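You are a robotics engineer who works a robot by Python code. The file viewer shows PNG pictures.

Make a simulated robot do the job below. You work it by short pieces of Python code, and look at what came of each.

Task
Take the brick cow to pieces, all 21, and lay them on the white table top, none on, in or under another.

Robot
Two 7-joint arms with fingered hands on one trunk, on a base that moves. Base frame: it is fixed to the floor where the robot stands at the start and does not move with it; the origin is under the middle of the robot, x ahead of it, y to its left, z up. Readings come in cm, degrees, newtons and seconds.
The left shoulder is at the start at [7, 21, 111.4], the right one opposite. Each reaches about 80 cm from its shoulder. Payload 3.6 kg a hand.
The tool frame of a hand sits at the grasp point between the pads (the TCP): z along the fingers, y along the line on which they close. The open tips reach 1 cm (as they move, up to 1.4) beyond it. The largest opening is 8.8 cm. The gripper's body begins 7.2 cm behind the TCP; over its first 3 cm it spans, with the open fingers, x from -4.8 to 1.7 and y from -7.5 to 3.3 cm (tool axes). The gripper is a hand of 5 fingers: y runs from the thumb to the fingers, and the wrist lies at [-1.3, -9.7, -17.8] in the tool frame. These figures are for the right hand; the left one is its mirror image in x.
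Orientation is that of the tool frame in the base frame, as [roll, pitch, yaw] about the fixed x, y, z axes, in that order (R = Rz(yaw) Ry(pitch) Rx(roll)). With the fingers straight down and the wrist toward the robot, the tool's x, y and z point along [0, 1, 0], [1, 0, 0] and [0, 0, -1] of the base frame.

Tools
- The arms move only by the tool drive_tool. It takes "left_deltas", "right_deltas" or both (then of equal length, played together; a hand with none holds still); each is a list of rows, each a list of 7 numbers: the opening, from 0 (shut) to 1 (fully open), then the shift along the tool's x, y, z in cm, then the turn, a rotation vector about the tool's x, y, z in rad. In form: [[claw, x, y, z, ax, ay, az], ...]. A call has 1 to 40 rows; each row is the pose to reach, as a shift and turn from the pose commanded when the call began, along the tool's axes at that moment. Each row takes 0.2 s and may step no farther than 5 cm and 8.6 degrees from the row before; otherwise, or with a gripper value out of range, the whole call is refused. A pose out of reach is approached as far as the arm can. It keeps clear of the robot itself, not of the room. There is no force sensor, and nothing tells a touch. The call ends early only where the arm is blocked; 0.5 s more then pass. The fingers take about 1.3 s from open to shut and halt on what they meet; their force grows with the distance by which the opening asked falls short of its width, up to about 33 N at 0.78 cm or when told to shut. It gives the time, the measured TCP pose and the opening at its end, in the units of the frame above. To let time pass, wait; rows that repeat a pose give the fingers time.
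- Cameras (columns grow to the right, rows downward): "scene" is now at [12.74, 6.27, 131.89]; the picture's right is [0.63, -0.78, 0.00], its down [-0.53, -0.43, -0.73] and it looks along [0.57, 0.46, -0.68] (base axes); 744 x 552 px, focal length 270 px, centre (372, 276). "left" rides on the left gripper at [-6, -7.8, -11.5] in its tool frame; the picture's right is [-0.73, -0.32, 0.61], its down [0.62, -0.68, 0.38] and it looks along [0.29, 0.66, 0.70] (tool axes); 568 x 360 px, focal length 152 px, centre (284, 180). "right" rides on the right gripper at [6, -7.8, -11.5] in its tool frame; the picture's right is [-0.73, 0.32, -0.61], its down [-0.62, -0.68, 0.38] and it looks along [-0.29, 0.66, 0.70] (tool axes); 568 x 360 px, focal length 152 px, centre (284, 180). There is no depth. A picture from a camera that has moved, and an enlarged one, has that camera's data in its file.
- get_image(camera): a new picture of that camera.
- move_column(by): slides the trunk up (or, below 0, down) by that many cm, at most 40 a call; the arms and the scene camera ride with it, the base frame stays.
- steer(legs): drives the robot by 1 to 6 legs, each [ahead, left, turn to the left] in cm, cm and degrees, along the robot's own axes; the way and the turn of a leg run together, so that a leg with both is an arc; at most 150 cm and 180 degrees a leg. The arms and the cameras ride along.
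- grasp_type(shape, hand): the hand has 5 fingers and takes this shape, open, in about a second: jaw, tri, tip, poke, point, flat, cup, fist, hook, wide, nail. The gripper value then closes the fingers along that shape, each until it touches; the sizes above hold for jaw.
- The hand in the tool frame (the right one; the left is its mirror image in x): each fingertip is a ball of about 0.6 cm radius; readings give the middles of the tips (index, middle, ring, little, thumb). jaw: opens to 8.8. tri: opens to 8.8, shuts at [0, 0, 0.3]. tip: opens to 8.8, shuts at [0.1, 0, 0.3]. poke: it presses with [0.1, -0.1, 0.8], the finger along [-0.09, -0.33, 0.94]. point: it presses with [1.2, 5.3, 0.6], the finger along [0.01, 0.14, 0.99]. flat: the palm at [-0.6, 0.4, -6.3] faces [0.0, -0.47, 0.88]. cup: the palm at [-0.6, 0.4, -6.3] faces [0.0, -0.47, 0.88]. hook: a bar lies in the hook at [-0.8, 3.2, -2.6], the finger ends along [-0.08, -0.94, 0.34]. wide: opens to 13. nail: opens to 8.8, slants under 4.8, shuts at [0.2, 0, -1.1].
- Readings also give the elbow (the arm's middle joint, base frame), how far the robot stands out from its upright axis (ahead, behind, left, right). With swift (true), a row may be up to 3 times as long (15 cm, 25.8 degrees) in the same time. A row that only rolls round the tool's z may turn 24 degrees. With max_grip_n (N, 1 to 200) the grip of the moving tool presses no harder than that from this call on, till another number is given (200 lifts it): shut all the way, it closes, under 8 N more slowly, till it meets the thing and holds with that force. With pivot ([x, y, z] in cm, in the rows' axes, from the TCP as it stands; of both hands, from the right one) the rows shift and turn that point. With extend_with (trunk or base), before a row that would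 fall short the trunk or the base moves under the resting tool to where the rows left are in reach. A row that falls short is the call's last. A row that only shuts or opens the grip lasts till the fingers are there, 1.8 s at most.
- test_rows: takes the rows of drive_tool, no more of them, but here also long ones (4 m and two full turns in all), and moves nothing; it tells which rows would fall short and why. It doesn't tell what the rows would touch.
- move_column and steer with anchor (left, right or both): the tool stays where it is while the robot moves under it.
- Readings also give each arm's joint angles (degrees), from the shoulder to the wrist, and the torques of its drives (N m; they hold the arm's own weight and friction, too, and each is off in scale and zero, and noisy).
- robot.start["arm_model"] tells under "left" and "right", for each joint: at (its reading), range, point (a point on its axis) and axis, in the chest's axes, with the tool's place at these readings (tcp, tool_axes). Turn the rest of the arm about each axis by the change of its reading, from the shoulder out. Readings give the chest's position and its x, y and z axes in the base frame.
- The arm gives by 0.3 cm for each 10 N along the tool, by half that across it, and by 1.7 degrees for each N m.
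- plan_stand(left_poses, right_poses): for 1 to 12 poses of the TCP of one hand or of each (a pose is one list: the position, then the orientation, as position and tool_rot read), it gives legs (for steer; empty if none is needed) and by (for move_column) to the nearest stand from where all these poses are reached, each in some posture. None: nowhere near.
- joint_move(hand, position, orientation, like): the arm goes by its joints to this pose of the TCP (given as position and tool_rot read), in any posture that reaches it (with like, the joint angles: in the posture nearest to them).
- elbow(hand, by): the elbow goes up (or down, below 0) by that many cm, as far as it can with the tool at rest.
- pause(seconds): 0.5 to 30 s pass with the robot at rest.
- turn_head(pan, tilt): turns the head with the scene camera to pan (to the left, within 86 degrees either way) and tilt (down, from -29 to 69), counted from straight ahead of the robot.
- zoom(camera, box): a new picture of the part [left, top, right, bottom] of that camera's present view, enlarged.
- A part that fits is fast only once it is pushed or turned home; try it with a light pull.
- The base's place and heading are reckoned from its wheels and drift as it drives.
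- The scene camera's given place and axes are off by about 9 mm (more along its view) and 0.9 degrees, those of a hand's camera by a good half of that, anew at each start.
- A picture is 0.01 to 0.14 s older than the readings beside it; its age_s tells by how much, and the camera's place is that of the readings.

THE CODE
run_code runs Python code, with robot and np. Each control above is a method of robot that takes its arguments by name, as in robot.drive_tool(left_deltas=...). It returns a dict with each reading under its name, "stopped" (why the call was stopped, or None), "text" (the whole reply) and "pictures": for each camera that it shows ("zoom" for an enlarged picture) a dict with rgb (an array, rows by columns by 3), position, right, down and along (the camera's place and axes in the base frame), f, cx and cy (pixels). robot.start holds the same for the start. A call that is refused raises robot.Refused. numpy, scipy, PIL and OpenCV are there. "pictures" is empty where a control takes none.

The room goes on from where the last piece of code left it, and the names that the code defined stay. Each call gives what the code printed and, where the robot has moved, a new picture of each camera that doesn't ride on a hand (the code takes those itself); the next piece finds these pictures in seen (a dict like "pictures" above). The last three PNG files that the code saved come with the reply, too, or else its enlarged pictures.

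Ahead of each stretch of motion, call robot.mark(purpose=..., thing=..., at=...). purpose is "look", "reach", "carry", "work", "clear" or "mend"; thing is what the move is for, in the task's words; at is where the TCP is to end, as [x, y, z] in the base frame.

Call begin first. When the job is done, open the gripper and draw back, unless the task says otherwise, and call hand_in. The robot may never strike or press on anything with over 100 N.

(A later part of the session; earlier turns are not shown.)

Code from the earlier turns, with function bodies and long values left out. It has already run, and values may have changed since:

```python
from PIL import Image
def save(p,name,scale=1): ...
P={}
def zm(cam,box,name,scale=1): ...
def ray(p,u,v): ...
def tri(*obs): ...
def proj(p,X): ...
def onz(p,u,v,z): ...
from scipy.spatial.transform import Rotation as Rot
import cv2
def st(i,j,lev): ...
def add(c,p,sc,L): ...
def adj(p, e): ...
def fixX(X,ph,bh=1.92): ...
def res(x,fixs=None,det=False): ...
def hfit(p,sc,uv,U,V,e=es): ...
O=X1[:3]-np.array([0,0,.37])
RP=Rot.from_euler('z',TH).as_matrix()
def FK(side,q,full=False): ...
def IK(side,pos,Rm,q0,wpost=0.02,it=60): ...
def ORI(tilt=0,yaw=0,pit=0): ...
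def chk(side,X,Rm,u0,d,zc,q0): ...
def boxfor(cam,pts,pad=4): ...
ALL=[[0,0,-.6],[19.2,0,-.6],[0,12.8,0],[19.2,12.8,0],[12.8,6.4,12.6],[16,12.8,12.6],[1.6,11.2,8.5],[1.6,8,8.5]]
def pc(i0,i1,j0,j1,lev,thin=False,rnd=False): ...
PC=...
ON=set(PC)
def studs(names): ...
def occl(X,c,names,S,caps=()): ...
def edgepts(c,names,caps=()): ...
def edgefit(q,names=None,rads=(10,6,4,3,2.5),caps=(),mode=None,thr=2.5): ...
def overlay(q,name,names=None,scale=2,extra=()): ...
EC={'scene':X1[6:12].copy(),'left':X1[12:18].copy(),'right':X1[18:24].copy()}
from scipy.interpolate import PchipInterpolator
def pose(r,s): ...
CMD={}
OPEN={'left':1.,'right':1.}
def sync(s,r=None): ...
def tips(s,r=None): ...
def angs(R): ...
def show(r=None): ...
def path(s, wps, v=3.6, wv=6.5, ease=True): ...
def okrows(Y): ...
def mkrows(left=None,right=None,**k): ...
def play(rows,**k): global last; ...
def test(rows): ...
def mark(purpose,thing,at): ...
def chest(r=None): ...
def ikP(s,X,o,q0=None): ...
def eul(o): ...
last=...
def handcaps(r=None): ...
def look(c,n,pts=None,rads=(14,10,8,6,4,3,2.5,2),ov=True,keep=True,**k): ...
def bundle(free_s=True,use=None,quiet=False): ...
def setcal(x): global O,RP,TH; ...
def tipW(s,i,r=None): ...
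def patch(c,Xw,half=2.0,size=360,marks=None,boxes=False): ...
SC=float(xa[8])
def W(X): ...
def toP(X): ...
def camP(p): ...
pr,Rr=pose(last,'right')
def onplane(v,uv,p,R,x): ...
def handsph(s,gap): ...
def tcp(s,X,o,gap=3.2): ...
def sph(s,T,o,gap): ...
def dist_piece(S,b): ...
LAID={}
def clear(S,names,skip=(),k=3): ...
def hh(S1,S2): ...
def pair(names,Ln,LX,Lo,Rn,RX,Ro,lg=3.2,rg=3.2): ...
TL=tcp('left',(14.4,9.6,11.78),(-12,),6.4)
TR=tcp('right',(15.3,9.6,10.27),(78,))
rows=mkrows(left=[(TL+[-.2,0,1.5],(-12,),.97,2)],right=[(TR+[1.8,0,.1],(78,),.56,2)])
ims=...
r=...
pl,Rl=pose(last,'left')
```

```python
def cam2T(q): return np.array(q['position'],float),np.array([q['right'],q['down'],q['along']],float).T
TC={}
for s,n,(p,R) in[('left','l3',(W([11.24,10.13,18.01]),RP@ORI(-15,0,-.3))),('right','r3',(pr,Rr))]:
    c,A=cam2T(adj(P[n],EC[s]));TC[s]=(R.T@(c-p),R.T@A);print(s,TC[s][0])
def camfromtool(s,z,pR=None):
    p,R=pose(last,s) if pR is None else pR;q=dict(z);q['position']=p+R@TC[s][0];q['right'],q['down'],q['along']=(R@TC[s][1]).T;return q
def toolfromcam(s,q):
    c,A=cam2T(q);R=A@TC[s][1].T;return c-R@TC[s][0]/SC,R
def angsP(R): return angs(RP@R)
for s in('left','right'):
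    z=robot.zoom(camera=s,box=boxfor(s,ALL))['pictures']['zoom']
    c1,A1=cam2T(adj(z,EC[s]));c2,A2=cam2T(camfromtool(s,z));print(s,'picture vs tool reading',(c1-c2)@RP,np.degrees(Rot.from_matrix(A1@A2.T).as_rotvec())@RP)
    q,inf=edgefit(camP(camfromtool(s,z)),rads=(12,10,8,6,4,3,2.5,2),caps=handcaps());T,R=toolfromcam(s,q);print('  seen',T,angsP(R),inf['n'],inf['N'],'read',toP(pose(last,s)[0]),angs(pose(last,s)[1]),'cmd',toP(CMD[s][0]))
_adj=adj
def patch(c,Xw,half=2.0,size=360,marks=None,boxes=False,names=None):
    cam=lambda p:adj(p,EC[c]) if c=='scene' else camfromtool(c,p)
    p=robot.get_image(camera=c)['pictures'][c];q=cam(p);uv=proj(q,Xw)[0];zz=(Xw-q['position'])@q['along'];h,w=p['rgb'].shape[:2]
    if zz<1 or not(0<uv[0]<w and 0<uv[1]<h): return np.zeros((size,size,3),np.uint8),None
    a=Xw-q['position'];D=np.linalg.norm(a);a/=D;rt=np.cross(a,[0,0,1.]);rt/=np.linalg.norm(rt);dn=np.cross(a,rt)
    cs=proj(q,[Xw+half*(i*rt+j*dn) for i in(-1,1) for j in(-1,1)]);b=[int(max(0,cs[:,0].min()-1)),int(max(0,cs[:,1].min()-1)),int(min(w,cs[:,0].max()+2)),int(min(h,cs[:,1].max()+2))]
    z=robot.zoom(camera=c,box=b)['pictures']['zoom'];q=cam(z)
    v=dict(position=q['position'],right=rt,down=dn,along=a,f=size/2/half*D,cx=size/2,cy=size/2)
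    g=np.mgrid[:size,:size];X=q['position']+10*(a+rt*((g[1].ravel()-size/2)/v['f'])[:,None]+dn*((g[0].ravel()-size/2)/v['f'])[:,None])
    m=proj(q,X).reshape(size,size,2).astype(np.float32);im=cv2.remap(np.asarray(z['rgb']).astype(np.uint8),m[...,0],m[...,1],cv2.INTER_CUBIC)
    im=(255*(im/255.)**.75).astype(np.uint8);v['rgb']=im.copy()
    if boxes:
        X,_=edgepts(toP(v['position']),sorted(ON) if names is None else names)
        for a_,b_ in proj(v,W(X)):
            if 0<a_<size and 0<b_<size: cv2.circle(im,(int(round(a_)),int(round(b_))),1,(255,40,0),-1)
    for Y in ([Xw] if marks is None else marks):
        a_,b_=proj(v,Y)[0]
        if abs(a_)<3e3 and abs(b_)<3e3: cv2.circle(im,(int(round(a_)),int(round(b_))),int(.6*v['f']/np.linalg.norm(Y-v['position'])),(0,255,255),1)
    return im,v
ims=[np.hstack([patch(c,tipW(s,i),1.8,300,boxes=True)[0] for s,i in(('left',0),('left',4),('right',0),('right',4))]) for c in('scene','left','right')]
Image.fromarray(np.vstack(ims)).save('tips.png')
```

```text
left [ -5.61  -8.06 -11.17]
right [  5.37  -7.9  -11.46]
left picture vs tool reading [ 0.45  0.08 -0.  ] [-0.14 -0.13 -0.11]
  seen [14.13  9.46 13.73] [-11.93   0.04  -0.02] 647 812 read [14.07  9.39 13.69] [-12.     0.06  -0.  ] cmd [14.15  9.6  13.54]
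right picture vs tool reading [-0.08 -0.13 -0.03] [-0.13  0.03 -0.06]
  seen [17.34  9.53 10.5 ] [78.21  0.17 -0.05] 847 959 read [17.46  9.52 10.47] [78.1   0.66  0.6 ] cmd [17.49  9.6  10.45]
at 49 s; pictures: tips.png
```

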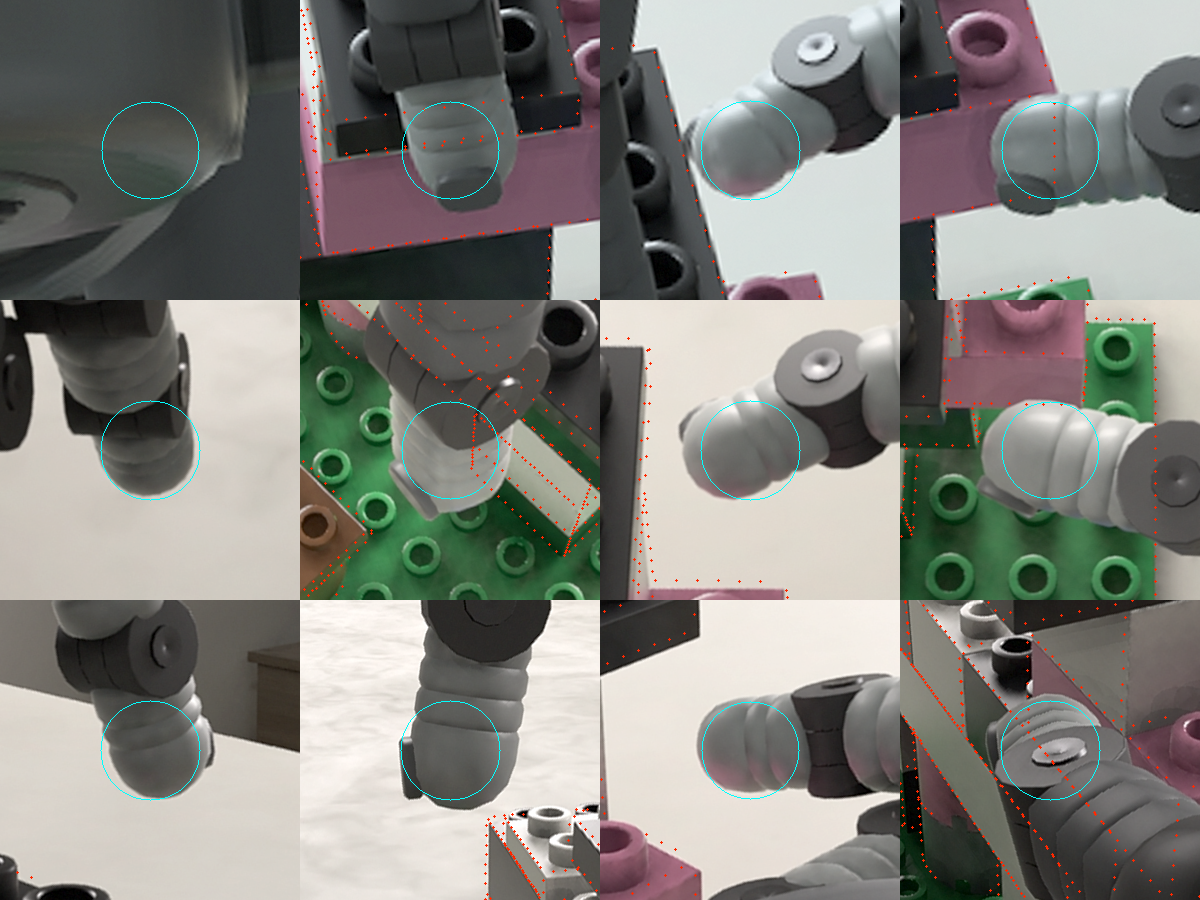

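```python
def see(s,setcmd=False,ov=None,names=None,rads=(12,10,8,6,4,3,2.5,2),pts=None):
    z=robot.zoom(camera=s,box=boxfor(s,ALL if pts is None else pts))['pictures']['zoom']
    q,inf=edgefit(camP(camfromtool(s,z)),names=names,rads=rads,caps=handcaps());T,R=toolfromcam(s,q);rd=toP(pose(last,s)[0])
    print(s,'seen',T,angsP(R).round(1),'seen-read',T-rd,'cmd',toP(CMD[s][0]),inf['n'],'/',inf['N'])
    if setcmd: CMD[s]=(W(T),RP@R)
    if ov: overlay(q,ov,names=names,extra=[(t,.6) for s_ in('left','right') for t in tips(s_)[[0,4]]])
    return T,R
def path(s,wps,v=3.6,wv=6.5):
    p0,R0=CMD[s];ps=[p0];Rs=[R0];os_=[OPEN[s]];ts=[0]
    for w in wps:
        p=W(w[0]);R=Rs[-1] if w[1] is None else RP@ORI(*w[1]);o=os_[-1] if w[2] is None else w[2];vv=w[3] if len(w)>3 else v
        dt=max(np.linalg.norm(p-ps[-1])/vv,np.degrees(Rot.from_matrix(R@Rs[-1].T).magnitude())/wv,w[4] if len(w)>4 else .5)
        ps.append(p);Rs.append(R);os_.append(o);ts.append(ts[-1]+dt)
    rv=[Rot.from_matrix(R0.T@R).as_rotvec() for R in Rs];Y=np.c_[(np.array(ps)-p0)@RP,rv]
    g=PchipInterpolator([-1]+ts+[ts[-1]+1],np.vstack([Y[0],Y,Y[-1]]))
    def f(t):
        y=g(t);i=np.clip(np.searchsorted(ts,t-1e-9),1,len(ts)-1);return np.c_[np.array(os_)[i],y[:,:3]@RP.T@R0,y[:,3:]]
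    return f,ts[-1]
def grip(n=None,**o):
    rows={s:np.array([[v,0,0,0,0,0,0]],float) for s,v in o.items()}
    return play(rows,**({} if n is None else dict(max_grip_n=n)))
see('left',True);see('right',True)
play(mkrows(left=[(TL,(-12,),None,.7)],right=[(TR,(78,),None,.7)]));show()
grip(20,left=0,right=0);show();print(last['left_joint torques'],last['right_joint torques'])
def views(X,half=6.5,name='v.png',cams=('scene','left','right'),size=500,boxes=True):
    Image.fromarray(np.hstack([patch(c,W(X),half,size,marks=[tipW(s,i) for s in('left','right') for i in(0,4)] if boxes else [],boxes=boxes)[0] for c in cams])).save(name)
views([14.6,9.6,11],5.5)
```

```text
left seen [14.13  9.46 13.72] [-11.9   0.1   0. ] seen-read [0.06 0.07 0.04] cmd [14.15  9.6  13.54] 653 / 814
right seen [17.34  9.53 10.5 ] [78.2  0.2 -0. ] seen-read [-0.12  0.01  0.03] cmd [17.49  9.6  10.45] 844 / 959
t 55.3 stopped None chest z 111.5
  left [14.41  9.73 11.97] tilt,yaw,pit [-12.   -0.1  -0. ] w 7.73 idx [14.51 14.7  11.78] thb [14.35  4.83 11.83] q [  96.   17. -103.  100.   54.  -66.   98.]
  right [15.79  9.62 10.23] tilt,yaw,pit [78.2 -0.7 -0.2] w 4.76 idx [15.5  12.68 10.09] thb [15.45  6.52 10.17] q [  37.   50.  -58.  104.  -70.    9. -151.]
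t 57.6 stopped None chest z 111.5
  left [14.41  9.72 11.96] tilt,yaw,pit [-12.   -0.    0.1] w 5.68 idx [14.56 13.09 11.62] thb [14.48  6.13 11.65] q [  96.   17. -103.  100.   54.  -66.   99.]
  right [15.78  9.65 10.22] tilt,yaw,pit [78.2 -0.7 -0.2] w 2.45 idx [15.53 11.57 10.2 ] thb [15.62  7.86 10.18] q [  37.   50.  -58.  103.  -70.    9. -151.]
[12.67, 0.33, 5.97, -1.07, -0.58, -0.01, -0.03] [8.8, 1.81, 4.19, 3.69, 0.29, -0.23, -0.04]
at 58 s; pictures: scene, v.png
```

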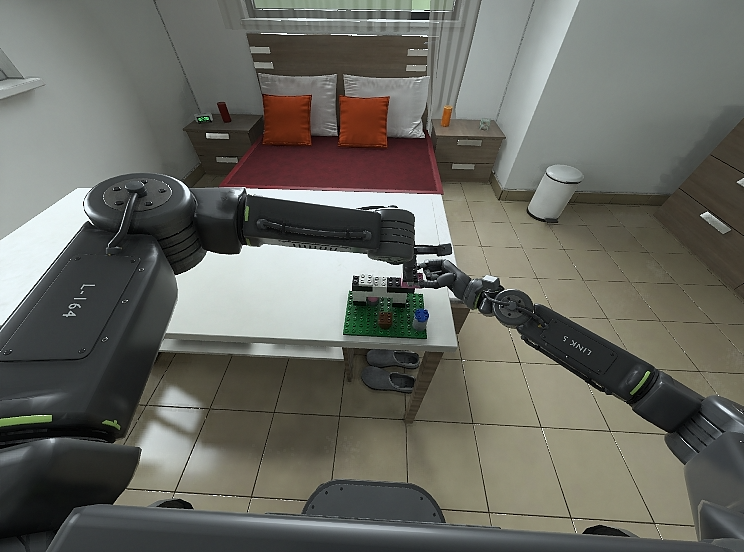

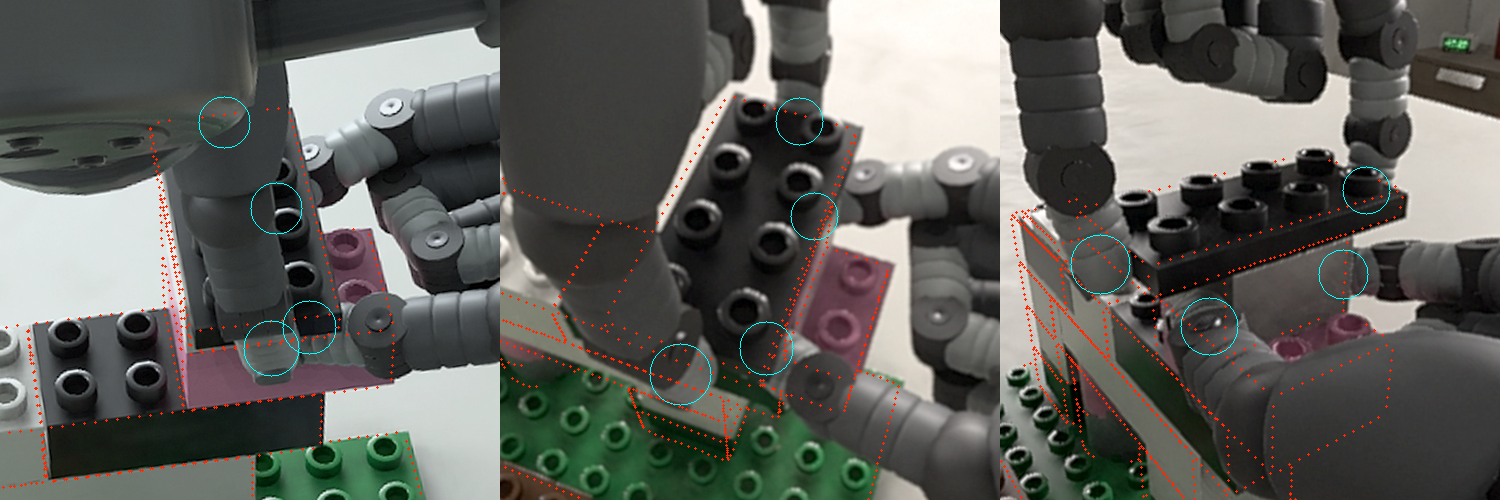

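```python
ims=[np.hstack([patch(c,tipW(s,i),1.8,400,boxes=False)[0] for c,s,i in L]) for L in((('right','left',4),('right','left',0),('right','right',0)),(('scene','left',4),('left','left',4),('left','right',4)))]
Image.fromarray(np.vstack(ims)).save('tips.png');print(last['left_fingertips'],last['right_fingertips'])
```

```text
[[-0.07, 3.35, 0.36], [0.75, -0.25, -4.83], [2.13, -0.61, -5.25], [3.1, -0.72, -5.69], [-0.01, -3.57, 0.31]] [[0.03, 1.9, 0.27], [-0.7, -0.35, -4.55], [-2.11, -0.61, -5.04], [-3.02, -0.68, -5.63], [-0.01, -1.78, 0.15]]
at 58 s; pictures: tips.png
```

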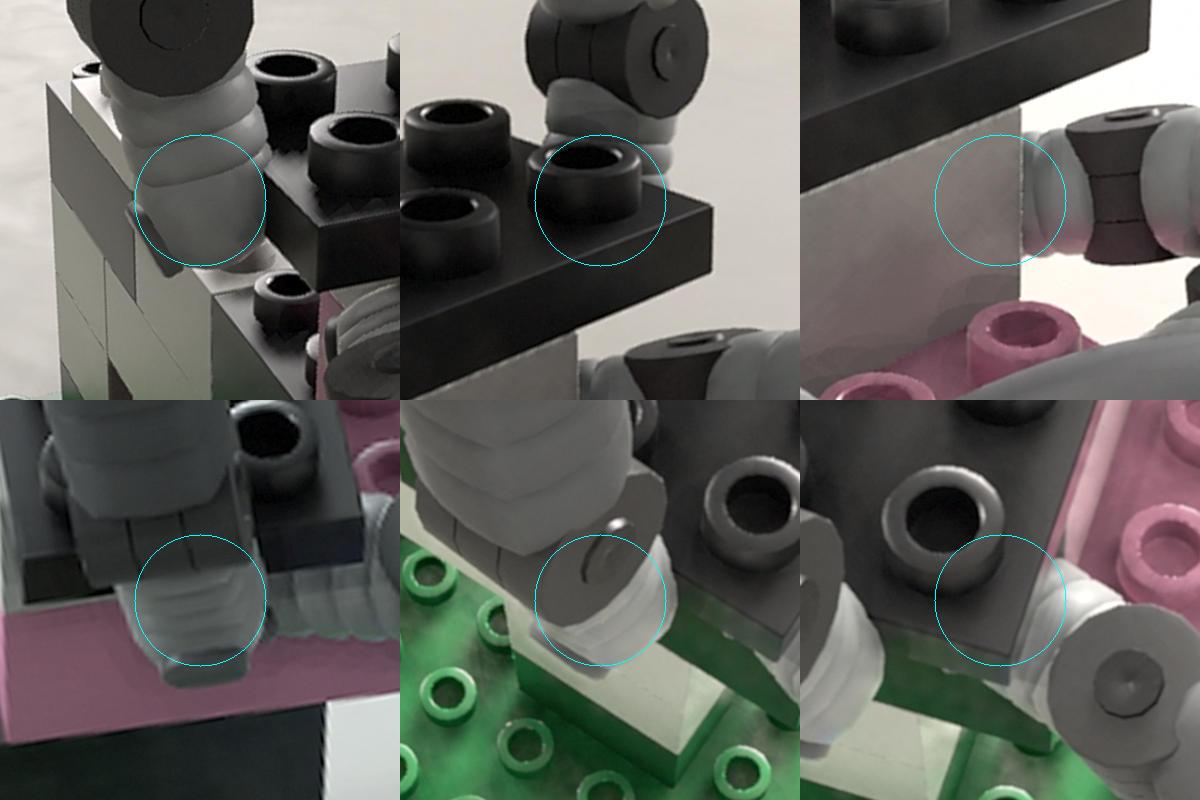

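```python
def force(s,r,r0):
    p,R,pts,axs=FK(s,r[s+'_joint angles'],True);J=np.cross(axs,(p-pts)/100);c,A=chest(r)
    d=np.array(r[s+'_joint torques'])-np.array(r0[s+'_joint torques']);return (A@np.linalg.lstsq(J,d,rcond=None)[0])@RP
def here(s): return toP(CMD[s][0])
r0=last
mark('work','pull the black ear plate off',here('left')+[0,0,1.2])
play(mkrows(left=[(here('left')+[0,0,1.2],None,None,.2)]));show();print(force('left',last,r0),force('right',last,r0))
views([14.6,9.6,11],5.5)
```

```text
t 59.1 stopped None chest z 111.5
  left [14.42  9.71 12.82] tilt,yaw,pit [-12.  -0.   0.] w 5.67 idx [14.56 13.08 12.48] thb [14.48  6.05 12.5 ] q [  96.   17. -102.  101.   55.  -67.   98.]
  right [15.71  9.42 10.54] tilt,yaw,pit [78.4  0.1  0.5] w 2.38 idx [15.41 11.28 10.53] thb [15.41  7.46 10.86] q [  37.   50.  -57.  104.  -70.    9. -151.]
[-0.21 -1.75 11.18] [ 1.1   0.49 -7.55]
at 59 s; pictures: scene, v.png
```

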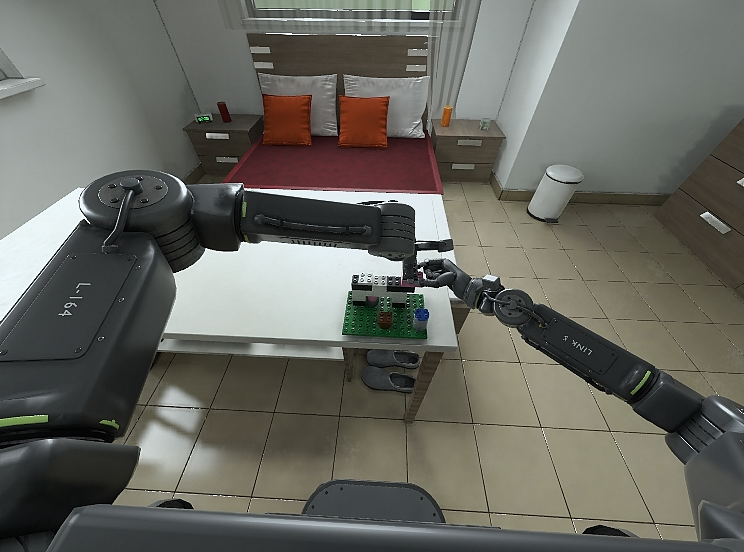

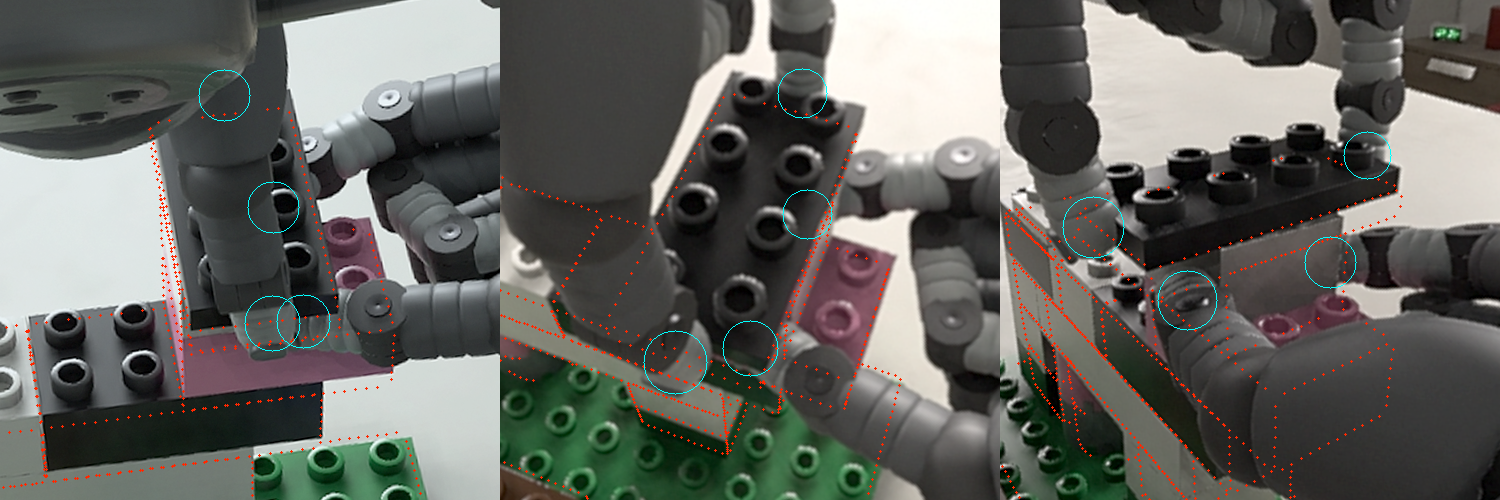

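```python
for k in range(4):
    play(mkrows(left=[(here('left')+[0,0,.15],None,None,.2,2)],right=[(here('right')+[0,0,-.35],None,None,.2,2)]));show();fl=force('left',last,r0);print(fl,force('right',last,r0))
    if fl[2]<6: break
views([14.6,9.6,11],5.5)
```

```text
t 59.9 stopped None chest z 111.44
  left [14.3   9.7  13.42] tilt,yaw,pit [-12.   -0.    0.2] w 5.64 idx [14.44 13.07 13.1 ] thb [14.38  6.08 13.08] q [  97.   18. -102.  101.   56.  -67.   97.]
  right [15.7   9.58 10.15] tilt,yaw,pit [78.3 -0.1  0.3] w 2.34 idx [15.41 11.46 10.08] thb [15.47  7.68 10.17] q [  36.   50.  -56.  103.  -70.    9. -152.]
[ 0.77 -0.73 -0.54] [-0.55  1.44 -5.08]
at 60 s; pictures: scene, v.png
```

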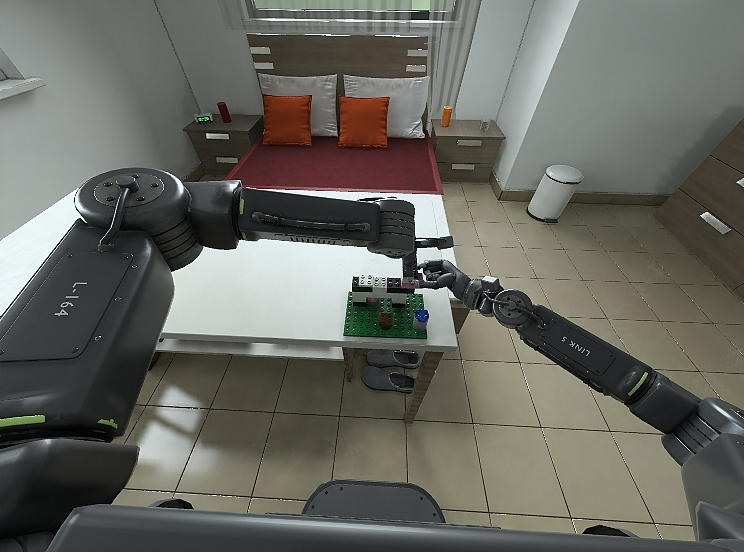

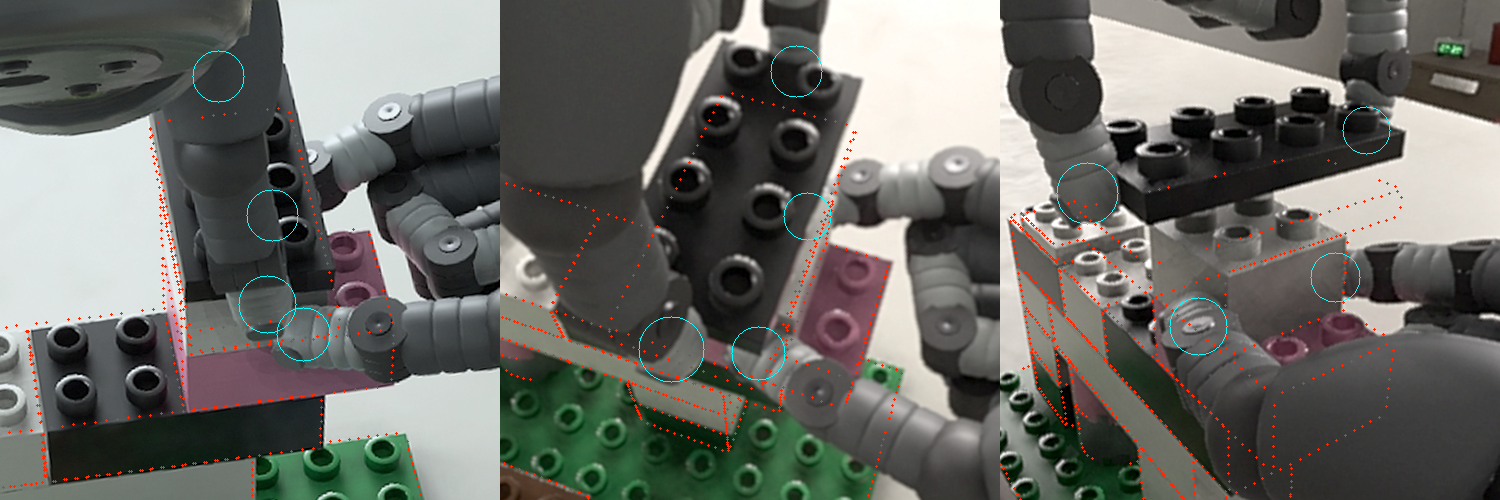

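```python
O0,RP0=O.copy(),RP.copy()
def slotP(u,v,w=-.64): return toP(O0+SC*RP0@np.array([u,v,w]))
ON.discard('A')
def gapof(o): return max(0,o*8.6)
HELD={}   # side -> (name, corner spheres in tool frame, gap)
def hold_model(s,n,T,R,gap):
    b=PC[n];pts=np.array([[u,v,w] for u in np.linspace(b['lo'][0],b['hi'][0],4) for v in np.linspace(b['lo'][1],b['hi'][1],3) for w in(b['lo'][2],b['hi'][2])])
    HELD[s]=(n,(pts-T)@R,gap,(np.r_[(b['lo'][:2]+b['hi'][:2])/2,b['lo'][2]]-T)@R)
GAP={'left':6.4,'right':3.2}
def check(rows,names=None,skip={},verbose=False,first=0):
    names=sorted(ON) if names is None else names;n=len(next(iter(rows.values())));worst={}
    for i in range(first,n):
        SS={}
        for s in('left','right'):
            p,R=CMD[s];o=OPEN[s]
            if s in rows: y=rows[s][i];p=p+R@y[1:4];R=R@Rot.from_rotvec(y[4:]).as_matrix();o=y[0]
            g=gapof(o) if o>0 else GAP[s];S=sph(s,toP(p),RP.T@R,g);SS[s]=S
            c=clear(S,names,skip.get(s,''),1)[0]
            if s not in worst or c<worst[s][0]: worst[s]=(c,i)
            if s in HELD:
                H=np.c_[toP(p)+HELD[s][1]@(RP.T@R).T,np.zeros(len(HELD[s][1]))];c=[x for x in clear(H,names,'',2) if x[1]!='table'][0]
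                if s+'load' not in worst or c<worst[s+'load'][0]: worst[s+'load']=(c,i)
        c=hh(SS['left'],SS['right'])
        if 'hh' not in worst or c<worst['hh'][0]: worst['hh']=(c,i)
    print(n,'rows',worst);return worst
def reach(rows):
    t=robot.test_rows(**{s+'_deltas':np.asarray(Y).tolist() for s,Y in rows.items()})['text'].split('\n')
    bad=[x for x in t if 'fingertips at the last' not in x];print(bad);return bad==['every row is in reach']
hold_model('left','A',np.array([14.41,9.65,11.96]),ORI(-12),6.4)
N1=sorted(ON);N2=[n for n in N1 if n!='B'];N3=[n for n in N2 if n!='C'];N4=[n for n in N3 if n!='F'];N5=[n for n in N4 if n!='E'];N6=[n for n in N5 if n!='D'];N7=[n for n in N6 if n!='G'];N8=[n for n in N7 if n!='I']
pair(N1,'B',(14.6,9.6,10.7),(-20,),'C',(15.9,9.6,8.55),(68,))
pair(N2,'C',(14.7,9.6,8.8),(-20,),'F',(15.2,9.6,6.6),(68,))
pair(N3,'F',(12.8,9.6,6.9),(-20,),'H',(13.7,9.6,4.65),(68,))
pair(N4,'E',(8.2,9.6,6.95),(-12,),'H',(11.2,9.6,6.4),(45,),rg=0)
pair(N5,'D',(4.8,9.6,8.1),(-30,),'G',(5.7,9.6,6.5),(45,))
pair(N6,'I',(2.6,9.6,4.7),(-62,),'G',(3.4,9.6,6.9),(20,))
pair(N7,'J',(2.6,9.6,2.8),(-58,),'I',(3.2,9.6,5.0),(20,))
```

```text
B (14.6, 9.6, 10.7) (-20,) [(0.46, 'B', 3), (0.62, 'C', 0), (0.68, 'stud', 13)] | C (15.9, 9.6, 8.55) (68,) [(0.44, 'F', 13), (0.46, 'C', 3), (0.55, 'B', 13)] | hands (1.21, 13, 13)
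C (14.7, 9.6, 8.8) (-20,) [(0.46, 'C', 3), (0.64, 'F', 0), (0.64, 'stud', 13)] | F (15.2, 9.6, 6.6) (68,) [(0.34, 'C', 30), (0.46, 'F', 3), (0.67, 'H', 0)] | hands (0.91, 13, 14)
F (12.8, 9.6, 6.9) (-20,) [(0.46, 'F', 3), (0.62, 'stud', 45), (0.66, 'H', 0)] | H (13.7, 9.6, 4.65) (68,) [(0.39, 'L', 13), (0.44, 'F', 30), (0.46, 'H', 3)] | hands (1.12, 13, 13)
E (8.2, 9.6, 6.95) (-12,) [(0.42, 'stud', 45), (0.47, 'E', 3), (0.69, 'D', 46)] | H (11.2, 9.6, 6.4) (45,) [(-0.25, 'stud', 13), (0.73, 'H', 3), (0.92, 'E', 13)] | hands (0.32, 84, 84)
D (4.8, 9.6, 8.1) (-30,) [(0.11, 'G', 0), (0.52, 'stud', 13), (0.64, 'D', 3)] | G (5.7, 9.6, 6.5) (45,) [(0.22, 'stud', 59), (0.33, 'H', 0), (0.46, 'G', 3)] | hands (0.45, 13, 14)
I (2.6, 9.6, 4.7) (-62,) [(0.44, 'J', 13), (0.46, 'I', 3), (0.51, 'G', 14)] | G (3.4, 9.6, 6.9) (20,) [(0.46, 'G', 3), (0.6, 'stud', 14), (0.66, 'I', 0)] | hands (1.0, 14, 13)
J (2.6, 9.6, 2.8) (-58,) [(0.45, 'M', 0), (0.46, 'J', 3), (0.48, 'I', 14)] | I (3.2, 9.6, 5.0) (20,) [(0.47, 'I', 3), (0.64, 'stud', 45), (0.67, 'J', 0)] | hands (0.86, 3, 0)
at 60 s; pictures: none, as the robot has not moved
```

```python
def placeT(s,uv,o,drop=0.05):
    # TCP that puts the held piece's bottom centre on the slot, raised if the fingertips would touch the table first
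    n,pts,gap,cb=HELD[s];R=ORI(*o);T=slotP(*uv)-R@cb;T[2]=-.64-(pts@R.T)[:,2].min()+drop
    S=sph(s,T,o,gap);low=(S[:,2]-S[:,3]).min()+.64
    if low<.1: T[2]+=.1-low
    return T
def laid(s,uv):
    n=HELD[s][0];b=PC[n];h=(b['hi']-b['lo']);c=slotP(*uv);LAID[n]=dict(lo=c-[h[0]/2,h[1]/2,0],hi=c+[h[0]/2,h[1]/2,h[2]+.36],rnd=b['rnd']);del HELD[s]
SLOT=dict(A=(1.5,26.5),B=(-4,26),C=(-10.3,26),F=(-18.2,26),E=(2.5,18.3),D=(-3,18.5),R=(-8.5,18.5),S=(-14,18.5),T=(-19.5,18.5),G=(20,19.5),I=(13.8,19.5),J=(8.3,19.5),
          H=(-26,11),L=(-6,11),O=(-11.5,11),P=(-17,11),Q=(-6,4),K=(-11.5,4),N=(-17,4),M=(-22.5,4))
T=placeT('left',SLOT['A'],(-12,));h=here('left');hr=here('right');oR=(68,);TR=tcp('right',(15.9,9.6,8.55),oR);print(T,TR)
rows=mkrows(left=[(h+[-.5,.5,2],None,None,1.5),((h+T)/2+[0,0,6],None,None),(T+[0,0,2],None,None),(T,None,None,.8)],
            right=[(hr+[0,0,.3],None,None,1,1),(hr+[0,0,.3],None,.58,1,4),(TR+[.6,0,.9],(72,),None,.6),(TR,oR,None,.5)])
check(rows,skip={'right':'B'});reach(rows)
```

```text
[ 1.51 26.55  0.36] [16.27  9.6   8.7 ]
11 rows {'left': ((0.1, 'table', 0), 10), 'leftload': ((2.2, 'stud', 18), 2), 'right': ((0.24, 'C', 13), 0), 'hh': ((3.51, 13, 14), 0)}
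['every row is in reach']
at 60 s; pictures: scene
```

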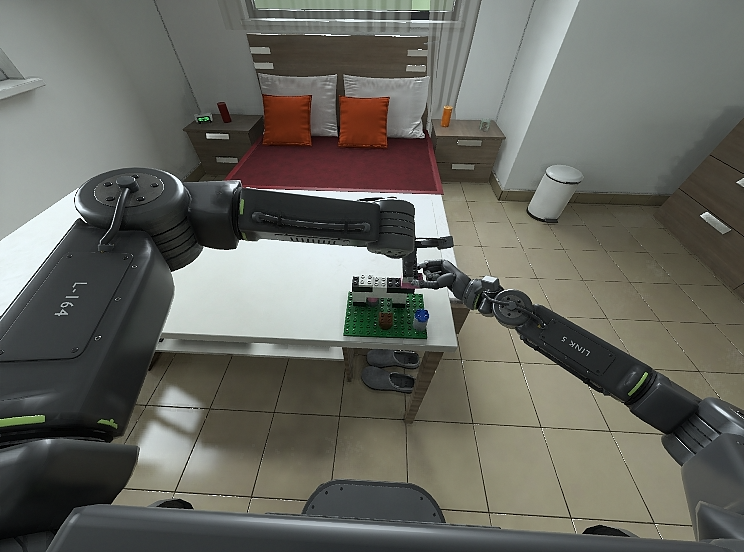

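```python
mark('carry','black ear plate to the table top',T)
play(rows);show();print(force('left',last,r0))
see('right',ov='o.png')
views(T-[0,0,.5],5.5,boxes=False)
```

```text
t 62.7 stopped None chest z 111.38
  left [ 1.59 26.83  0.25] tilt,yaw,pit [-12.   -0.1   0.4] w 5.64 idx [ 1.74 30.2  -0.07] thb [ 1.76 23.27 -0.02] q [  80.   15. -104.   51.   71.  -36.   54.]
  right [16.4   9.6   8.74] tilt,yaw,pit [68.1 -1.7 -1.4] w 5.11 idx [16.12 12.71  8.6 ] thb [16.21  6.2   8.66] q [  47.   54.  -69.  105. -107.   10. -114.]
[-1.41 -5.44  5.59]
right seen [16.35  9.6   8.71] [68. -2. -1.] seen-read [-0.05 -0.   -0.04] cmd [16.27  9.6   8.7 ] 834 / 942
at 63 s; pictures: scene, o.png, v.png
```

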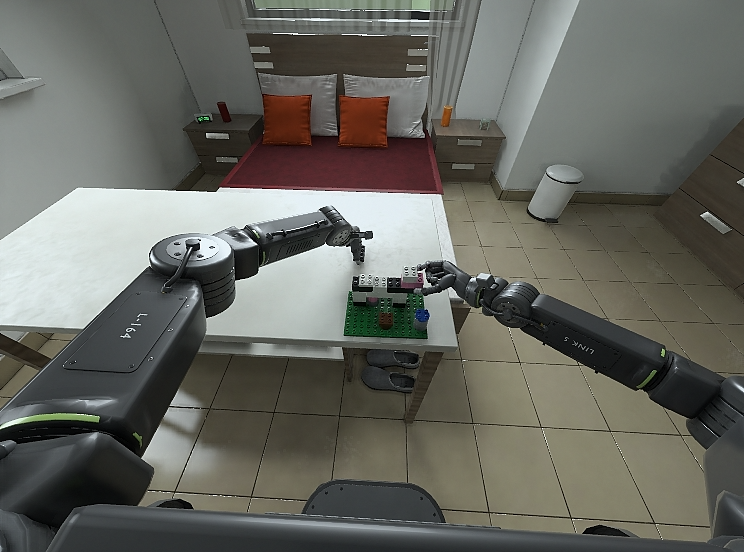

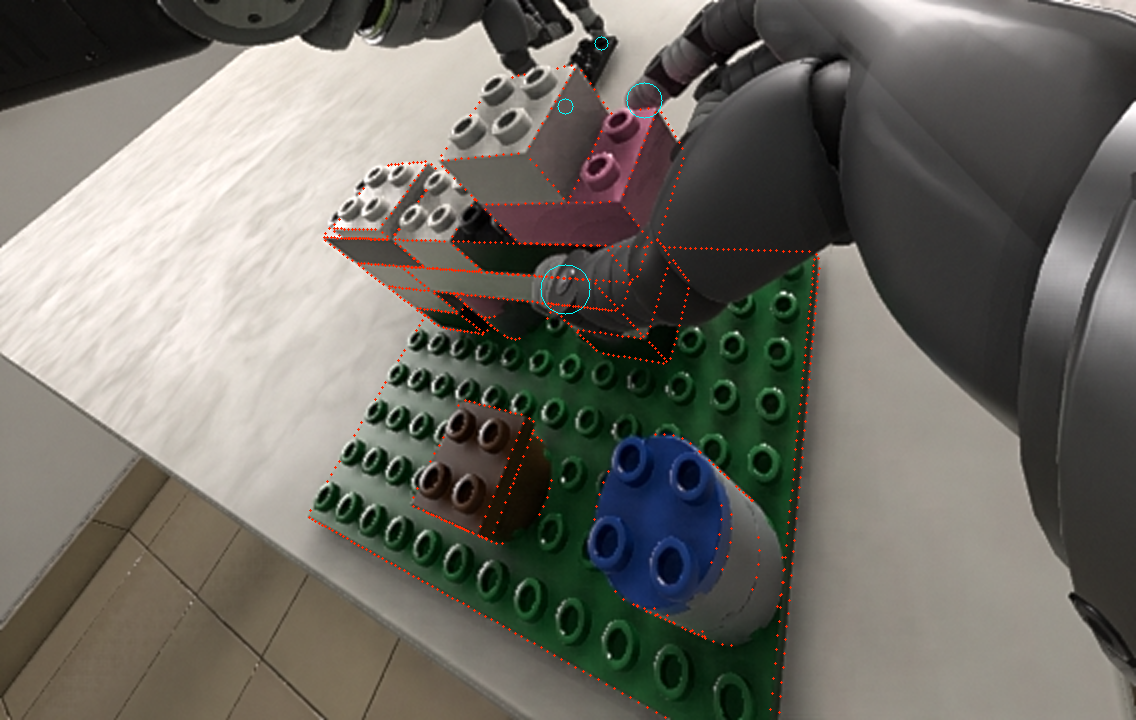

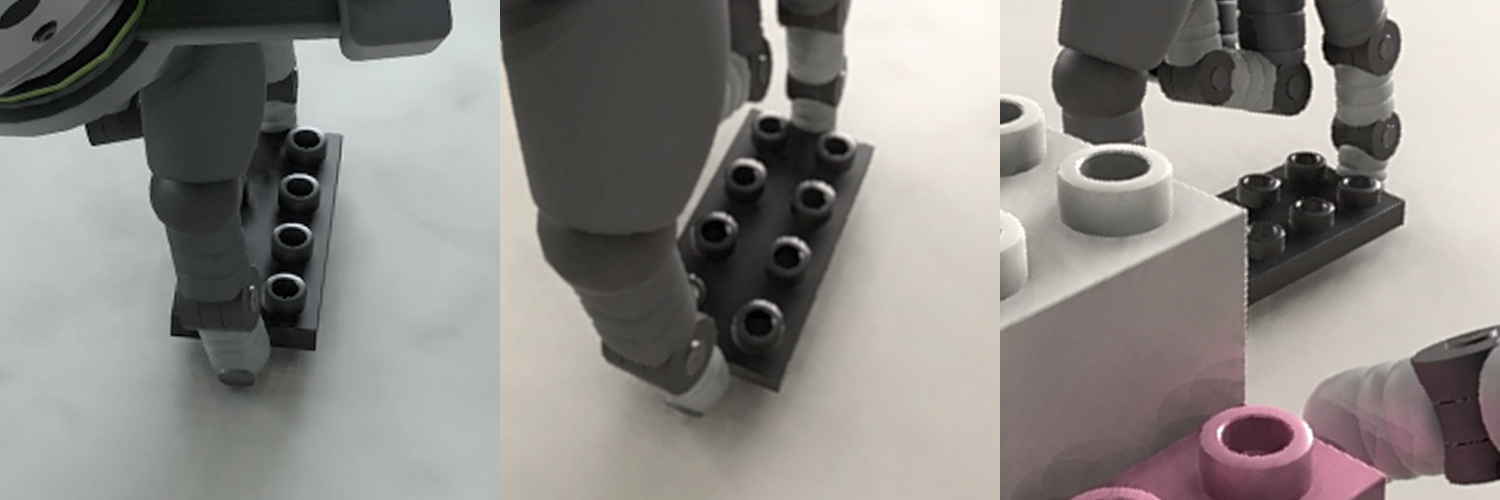

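```python
def angsP(R):
    # tilt of the fingers, and how far the pinch line is turned and sloped
    y=R[:,1];yaw=np.degrees(np.arctan2(-y[0],y[1]));z=Rot.from_euler('z',-yaw,degrees=True).apply(R[:,2])
    return np.array([np.degrees(np.arctan2(-z[0],-z[2])),yaw,np.degrees(np.arcsin(y[2]))])
def angs(R): return angsP(RP.T@R)
GAP['right']=3.2
mark('clear','let go of the black ear plate',T+[0,0,3])
grip(20,left=.92,right=0);laid('left',SLOT['A']);show()
oL=(-20,);TL=tcp('left',(14.7,9.6,10.7),oL);h=here('left')
rows=mkrows(left=[(h+[0,0,2.5],None,None,1.6),(h*.5+TL*.5+[-1,0,7],None,.58),(TL+[-.8,0,4],oL,None),(TL+[-.3,0,1.9],oL,None,1.5)])
w=check(rows,skip={'right':'C'})
if reach(rows) and w['left'][0][0]>.05:
    mark('reach','white head brick',TL);play(rows);show();see('left',ov='o.png')
```

```text
t 64.7 stopped None chest z 111.38
  left [ 1.58 26.82  0.26] tilt,yaw,pit [-12.   -0.1   0.4] w 7.92 idx [ 1.66 31.4  -0.03] thb [ 1.63 22.11  0.02] q [  80.   15. -104.   51.   70.  -36.   54.]
  right [16.28  9.68  8.68] tilt,yaw,pit [68.1 -0.4 -0.4] w 2.33 idx [16.04 11.51  8.51] thb [16.1   7.67  8.6 ] q [  47.   54.  -69.  105. -107.   10. -114.]
10 rows {'left': ((1.16, 'laidA', 13), 0), 'right': ((0.44, 'F', 13), 0), 'hh': ((3.03, 0, 4), 9)}
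['every row is in reach']
t 67.2 stopped None chest z 111.13
  left [14.55  9.68 12.99] tilt,yaw,pit [-20.1   0.2   0.4] w 5.09 idx [14.65 12.76 12.71] thb [14.65  6.46 12.74] q [  94.   22. -100.  104.   52.  -61.  102.]
  right [16.27  9.69  8.68] tilt,yaw,pit [68.1 -0.4 -0.4] w 2.26 idx [16.04 11.52  8.51] thb [16.09  7.68  8.6 ] q [  47.   54.  -68.  105. -107.   10. -114.]
left seen [14.44  9.55 12.92] [-20.1  -0.4   0.3] seen-read [-0.11 -0.13 -0.08] cmd [14.26  9.6  12.97] 738 / 906
at 67 s; pictures: scene, o.png
```

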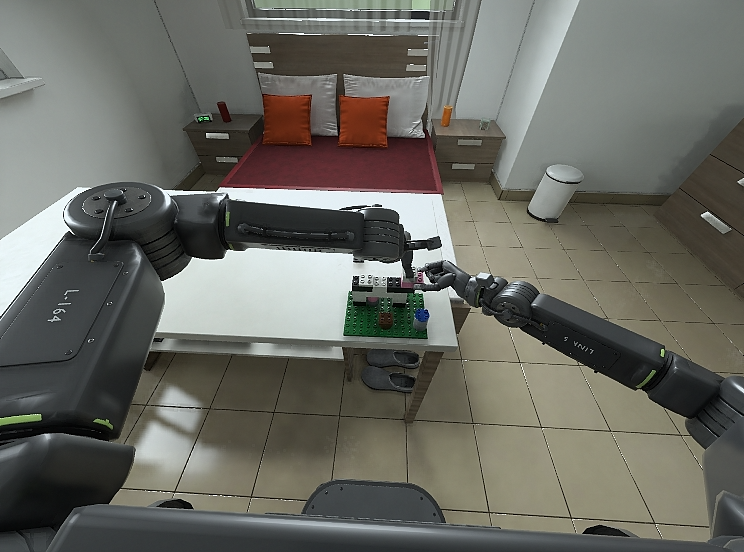

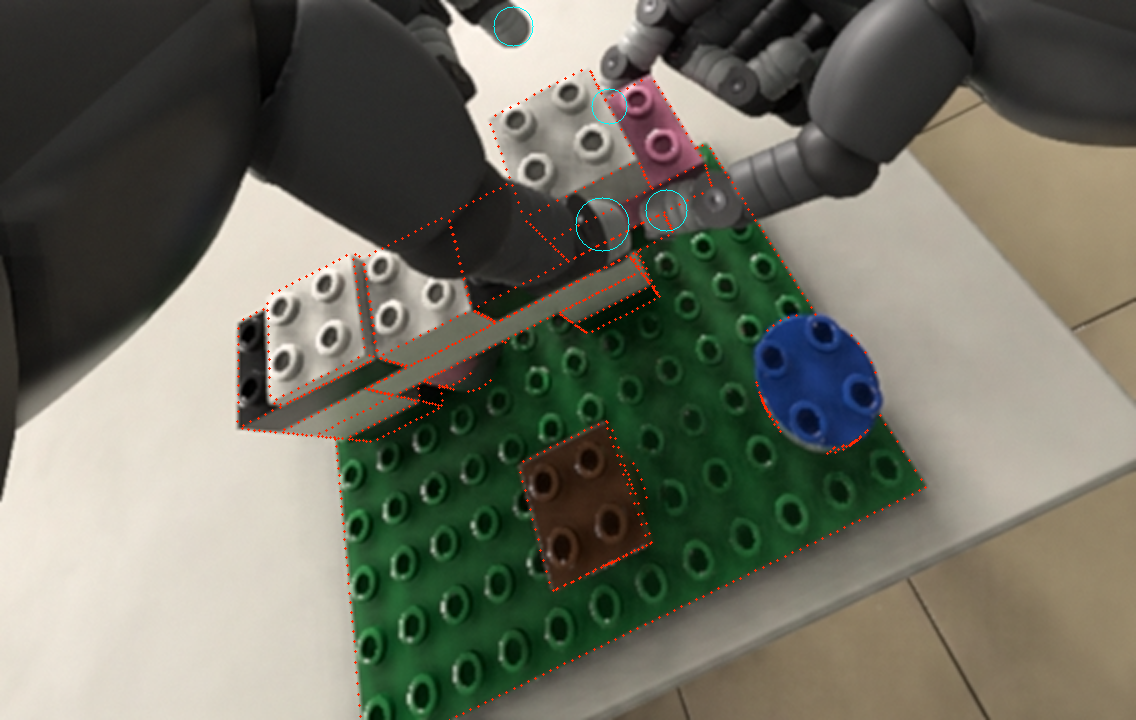

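```python
def other(s): return 'right' if s=='left' else 'left'
def pull(s,n,up=1.3,down=.5,side=(0,0),gap=3.2,tries=3):
    global r0
    r0=last;p,R=pose(last,s);h=other(s);T0=toP(p);R0=RP.T@R
    mark('work','pull off the '+NAME[n],here(s)+[0,0,up]);DOWN[h]=0
    for k in range(tries):
        u_,d_,m=(up,down,6) if k==0 else (.35,.2,2);sd=np.array([*side,0])*(k==0)
        play(mkrows(**{s:[(here(s)+[0,0,u_]+sd,None,None,1,m)],h:[(here(h)+[0,0,-d_],None,None,1,m/2),(here(h)+[0,0,-d_],None,None,1,m/2)]}));DOWN[h]+=d_
        f=force(s,last,r0);print('pull',k,'F',f,'holder',force(h,last,r0),'lag',here(s)-toP(pose(last,s)[0]),'w',last[s+'_grip_width'])
        if f[2]<5: break
    hold_model(s,n,T0,R0,gap);GAP[s]=gap;ON.discard(n);show()
DOWN={}
NAME=dict(A='black ear plate',B='white head brick',C='pink muzzle brick',D='thin white back plate',E='white back brick',F='black neck brick',G='black rump brick',H='long white body brick',I='upper white hind leg brick',J='lower white hind leg brick',K='pink round udder brick',L='white foreleg brick',M='black hind hoof brick',N='grey round brick under the udder',O='black fore hoof brick',P='thin brown stool seat',Q='brown round stool foot',R='blue round lid',S='upper grey round brick of the can',T='lower grey round brick of the can',U='green base plate')
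see('left',True);TL=tcp('left',(15.1,9.6,10.7),oL)
play(mkrows(left=[(TL,oL,None,.9)]));grip(20,left=0);show()
pull('left','B',up=1.2,down=.45)
views([14.6,9.6,10],6)
```

```text
left seen [14.44  9.55 12.92] [-20.1  -0.4   0.3] seen-read [-0.11 -0.13 -0.08] cmd [14.26  9.6  12.97] 742 / 906
t 69.8 stopped None chest z 111.12
  left [14.91  9.59 11.11] tilt,yaw,pit [-20.    0.4  -0.2] w 2.5 idx [14.99 11.37 10.82] thb [14.99  7.55 10.9 ] q [  92.   20. -101.  102.   50.  -61.  103.]
  right [16.27  9.69  8.68] tilt,yaw,pit [68.1 -0.4 -0.4] w 2.26 idx [16.04 11.52  8.51] thb [16.09  7.68  8.6 ] q [  47.   54.  -68.  105. -107.   10. -114.]
pull 0 F [-1.15 -0.9   1.48] holder [-0.87 -0.38 -6.18] lag [ 0.24 -0.08  0.04] w 2.22
t 71.5 stopped None chest z 111.25
  left [14.73  9.68 12.23] tilt,yaw,pit [-20.    0.4  -0.2] w 2.22 idx [14.81 11.46 11.93] thb [14.84  7.69 11.93] q [  93.   21. -100.  102.   51.  -62.  102.]
  right [16.33  9.66  8.56] tilt,yaw,pit [68.1 -0.5  0.1] w 2.26 idx [16.09 11.49  8.4 ] thb [16.11  7.63  8.6 ] q [  47.   54.  -69.  105. -107.   10. -114.]
at 72 s; pictures: scene, v.png
```

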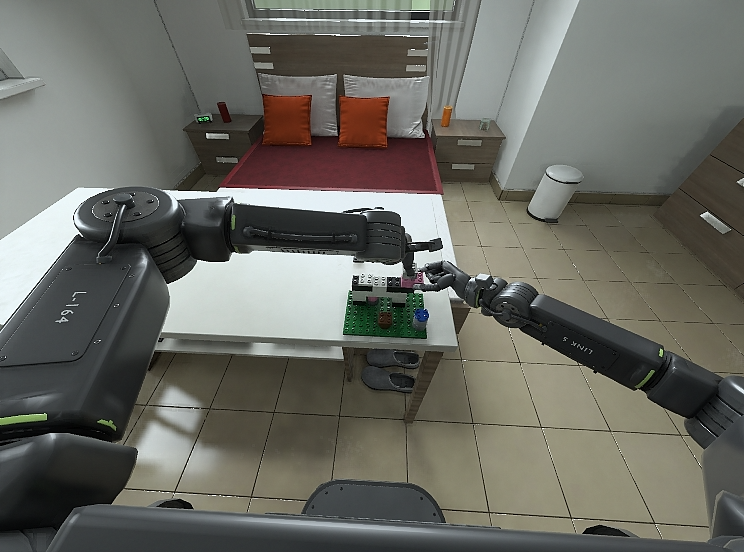

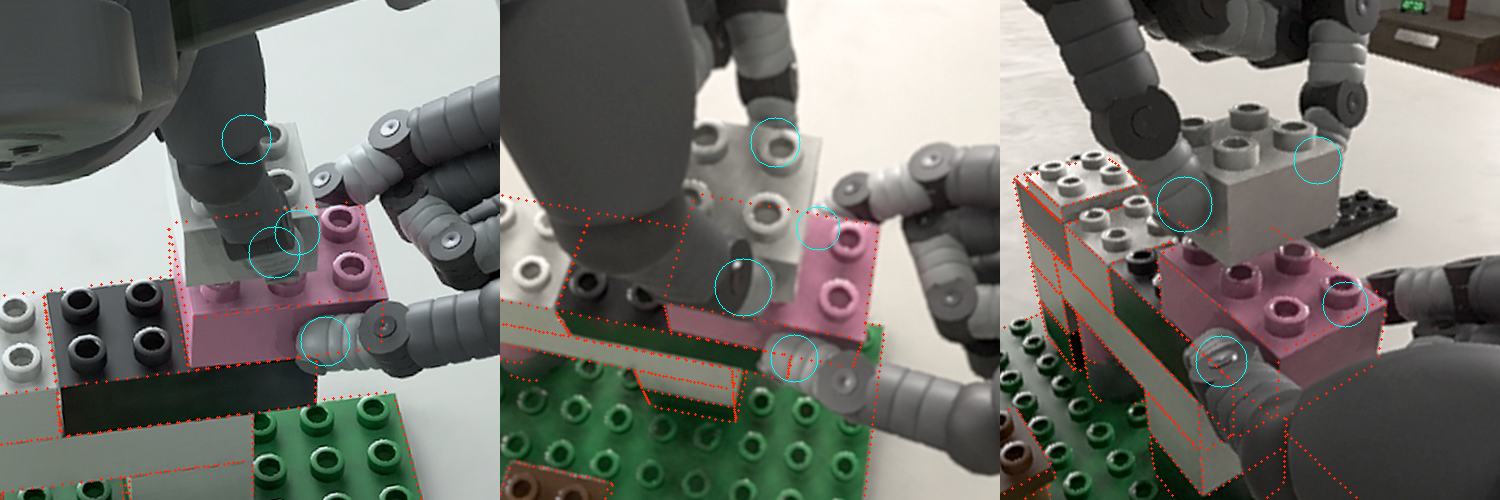

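```python
def carryrows(s,o=None,hw=None,lift=2.,arc=None,pre=None):
    n=HELD[s][0];o=tuple(angs(CMD[s][1]).round(1)) if o is None else o
    T=placeT(s,SLOT[n],o);h=here(s);m=(h+T)/2;m[2]=max(h[2]*.75+1.5,5.) if arc is None else arc
    wp=(pre if pre else [(h+[0,0,lift],None,None,1.5)])+[(m,None if np.allclose(RP@ORI(*o),CMD[s][1],atol=.02) else o,None),(T+[0,0,1.8],o,None),(T,o,None,.8)]
    return mkrows(**{s:wp},**({other(s):hw} if hw else {})),T
def letgo(h,op=.58):
    p=here(h)+[0,0,DOWN.get(h,0)];return [(p,None,None,1,1),(p,None,op,1,3.5)]
def safe(rows,skip={},lim=.05,first=0):
    w=check(rows,skip=skip,first=first);ok=reach(rows)
    ok=ok and all((v[0][0]>=lim) for v in w.values());
    if not ok: raise RuntimeError('not safe')
def release(s,op=.56,**o):
    n=HELD[s][0];mark('clear','let go of the '+NAME[n],here(s)+[0,0,2.5]);grip(GN,**{s:op},**o);laid(s,SLOT[n])
def approach(s,n,X,o,op=.58,gap=3.2,via=None,hw=None,skip={},run=True,lim=.05,up=2.5):
    T=tcp(s,X,o,gap);h=here(s);m=(h+T)/2;m[2]=max(T[2]+2.5,6);d=np.array([np.sin(np.radians(o[0]))*.4,0,1.])
    wp=[(h+[0,0,up],None,None,1.6)]+([(m,None,op)] if via is None else via)+[(T+3*d,o,op),(T,o,op,1.1)]
    rows=mkrows(**{s:wp},**({other(s):hw} if hw else {}));safe(rows,skip,lim)
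    if run: mark('reach',NAME[n],T);play(rows);show()
    return T
def fix(s,T,o,tol=.22,**k):
    Ts,Rs=see(s,**k);e=T-Ts
    if np.abs(e).max()>tol:
        CMD[s]=(W(Ts),RP@Rs);play(mkrows(**{s:[(T,o,None,.5,1)]}));print('corrected',e)
GN=20
oR=(68,);TR=tcp('right',(15.2,9.6,6.6),oR)
rows,T=carryrows('left',hw=letgo('right')+[(TR+[.7,0,1.],None,None,.7),(TR,oR,None,.5)]);safe(rows,{'right':'C'},first=1)
mark('carry',NAME['B']+' to the table top',T);play(rows);show();fix('right',TR,oR)
release('left',right=0)
oL=(-20,);TL=approach('left','C',(15.0,9.6,8.8),oL,skip={'right':'F'});see('left')
views([14.6,9.6,8],6)
```

```text
12 rows {'left': ((0.56, 'table', 13), 11), 'leftload': ((1.94, 'stud', 18), 2), 'right': ((0.34, 'C', 30), 11), 'hh': ((3.93, 0, 4), 1)}
['every row is in reach']
t 75.0 stopped None chest z 111.42
  left [-3.79 26.12  0.78] tilt,yaw,pit [-20.1   0.4   0.2] w 2.22 idx [-3.71 27.9   0.5 ] thb [-3.68 24.14  0.47] q [  80.   26. -102.   58.   80.  -30.   47.]
  right [15.77  9.61  6.81] tilt,yaw,pit [67.7 -0.5 -0.1] w 5.09 idx [15.55 12.73  6.73] thb [15.55  6.44  6.78] q [  45.   52.  -69.  103. -108.    9. -115.]
right seen [15.63  9.67  6.78] [67.8 -0.2 -0.1] seen-read [-0.14  0.05 -0.03] cmd [15.57  9.6   6.75] 742 / 879
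12 rows {'left': ((0.73, 'stud', 31), 11), 'right': ((0.34, 'C', 30), 0), 'hh': ((0.78, 0, 4), 11)}
['every row is in reach']
t 81.2 stopped None chest z 111.16
  left [14.63  9.87  9.13] tilt,yaw,pit [-20.1   0.4   0.2] w 5.08 idx [14.71 12.97  8.93] thb [14.72  6.68  8.82] q [  91.   20. -103.  102.   47.  -59.  104.]
  right [15.55  9.46  6.78] tilt,yaw,pit [67.7 -0.5 -0.1] w 2.24 idx [15.28 11.18  6.66] thb [15.37  7.4   6.71] q [  44.   52.  -68.  103. -110.   10. -114.]
left seen [14.66 10.02  9.1 ] [-19.8   0.7  -0.1] seen-read [ 0.03  0.15 -0.02] cmd [14.86  9.6   9.17] 543 / 661
at 81 s; pictures: scene, v.png
```

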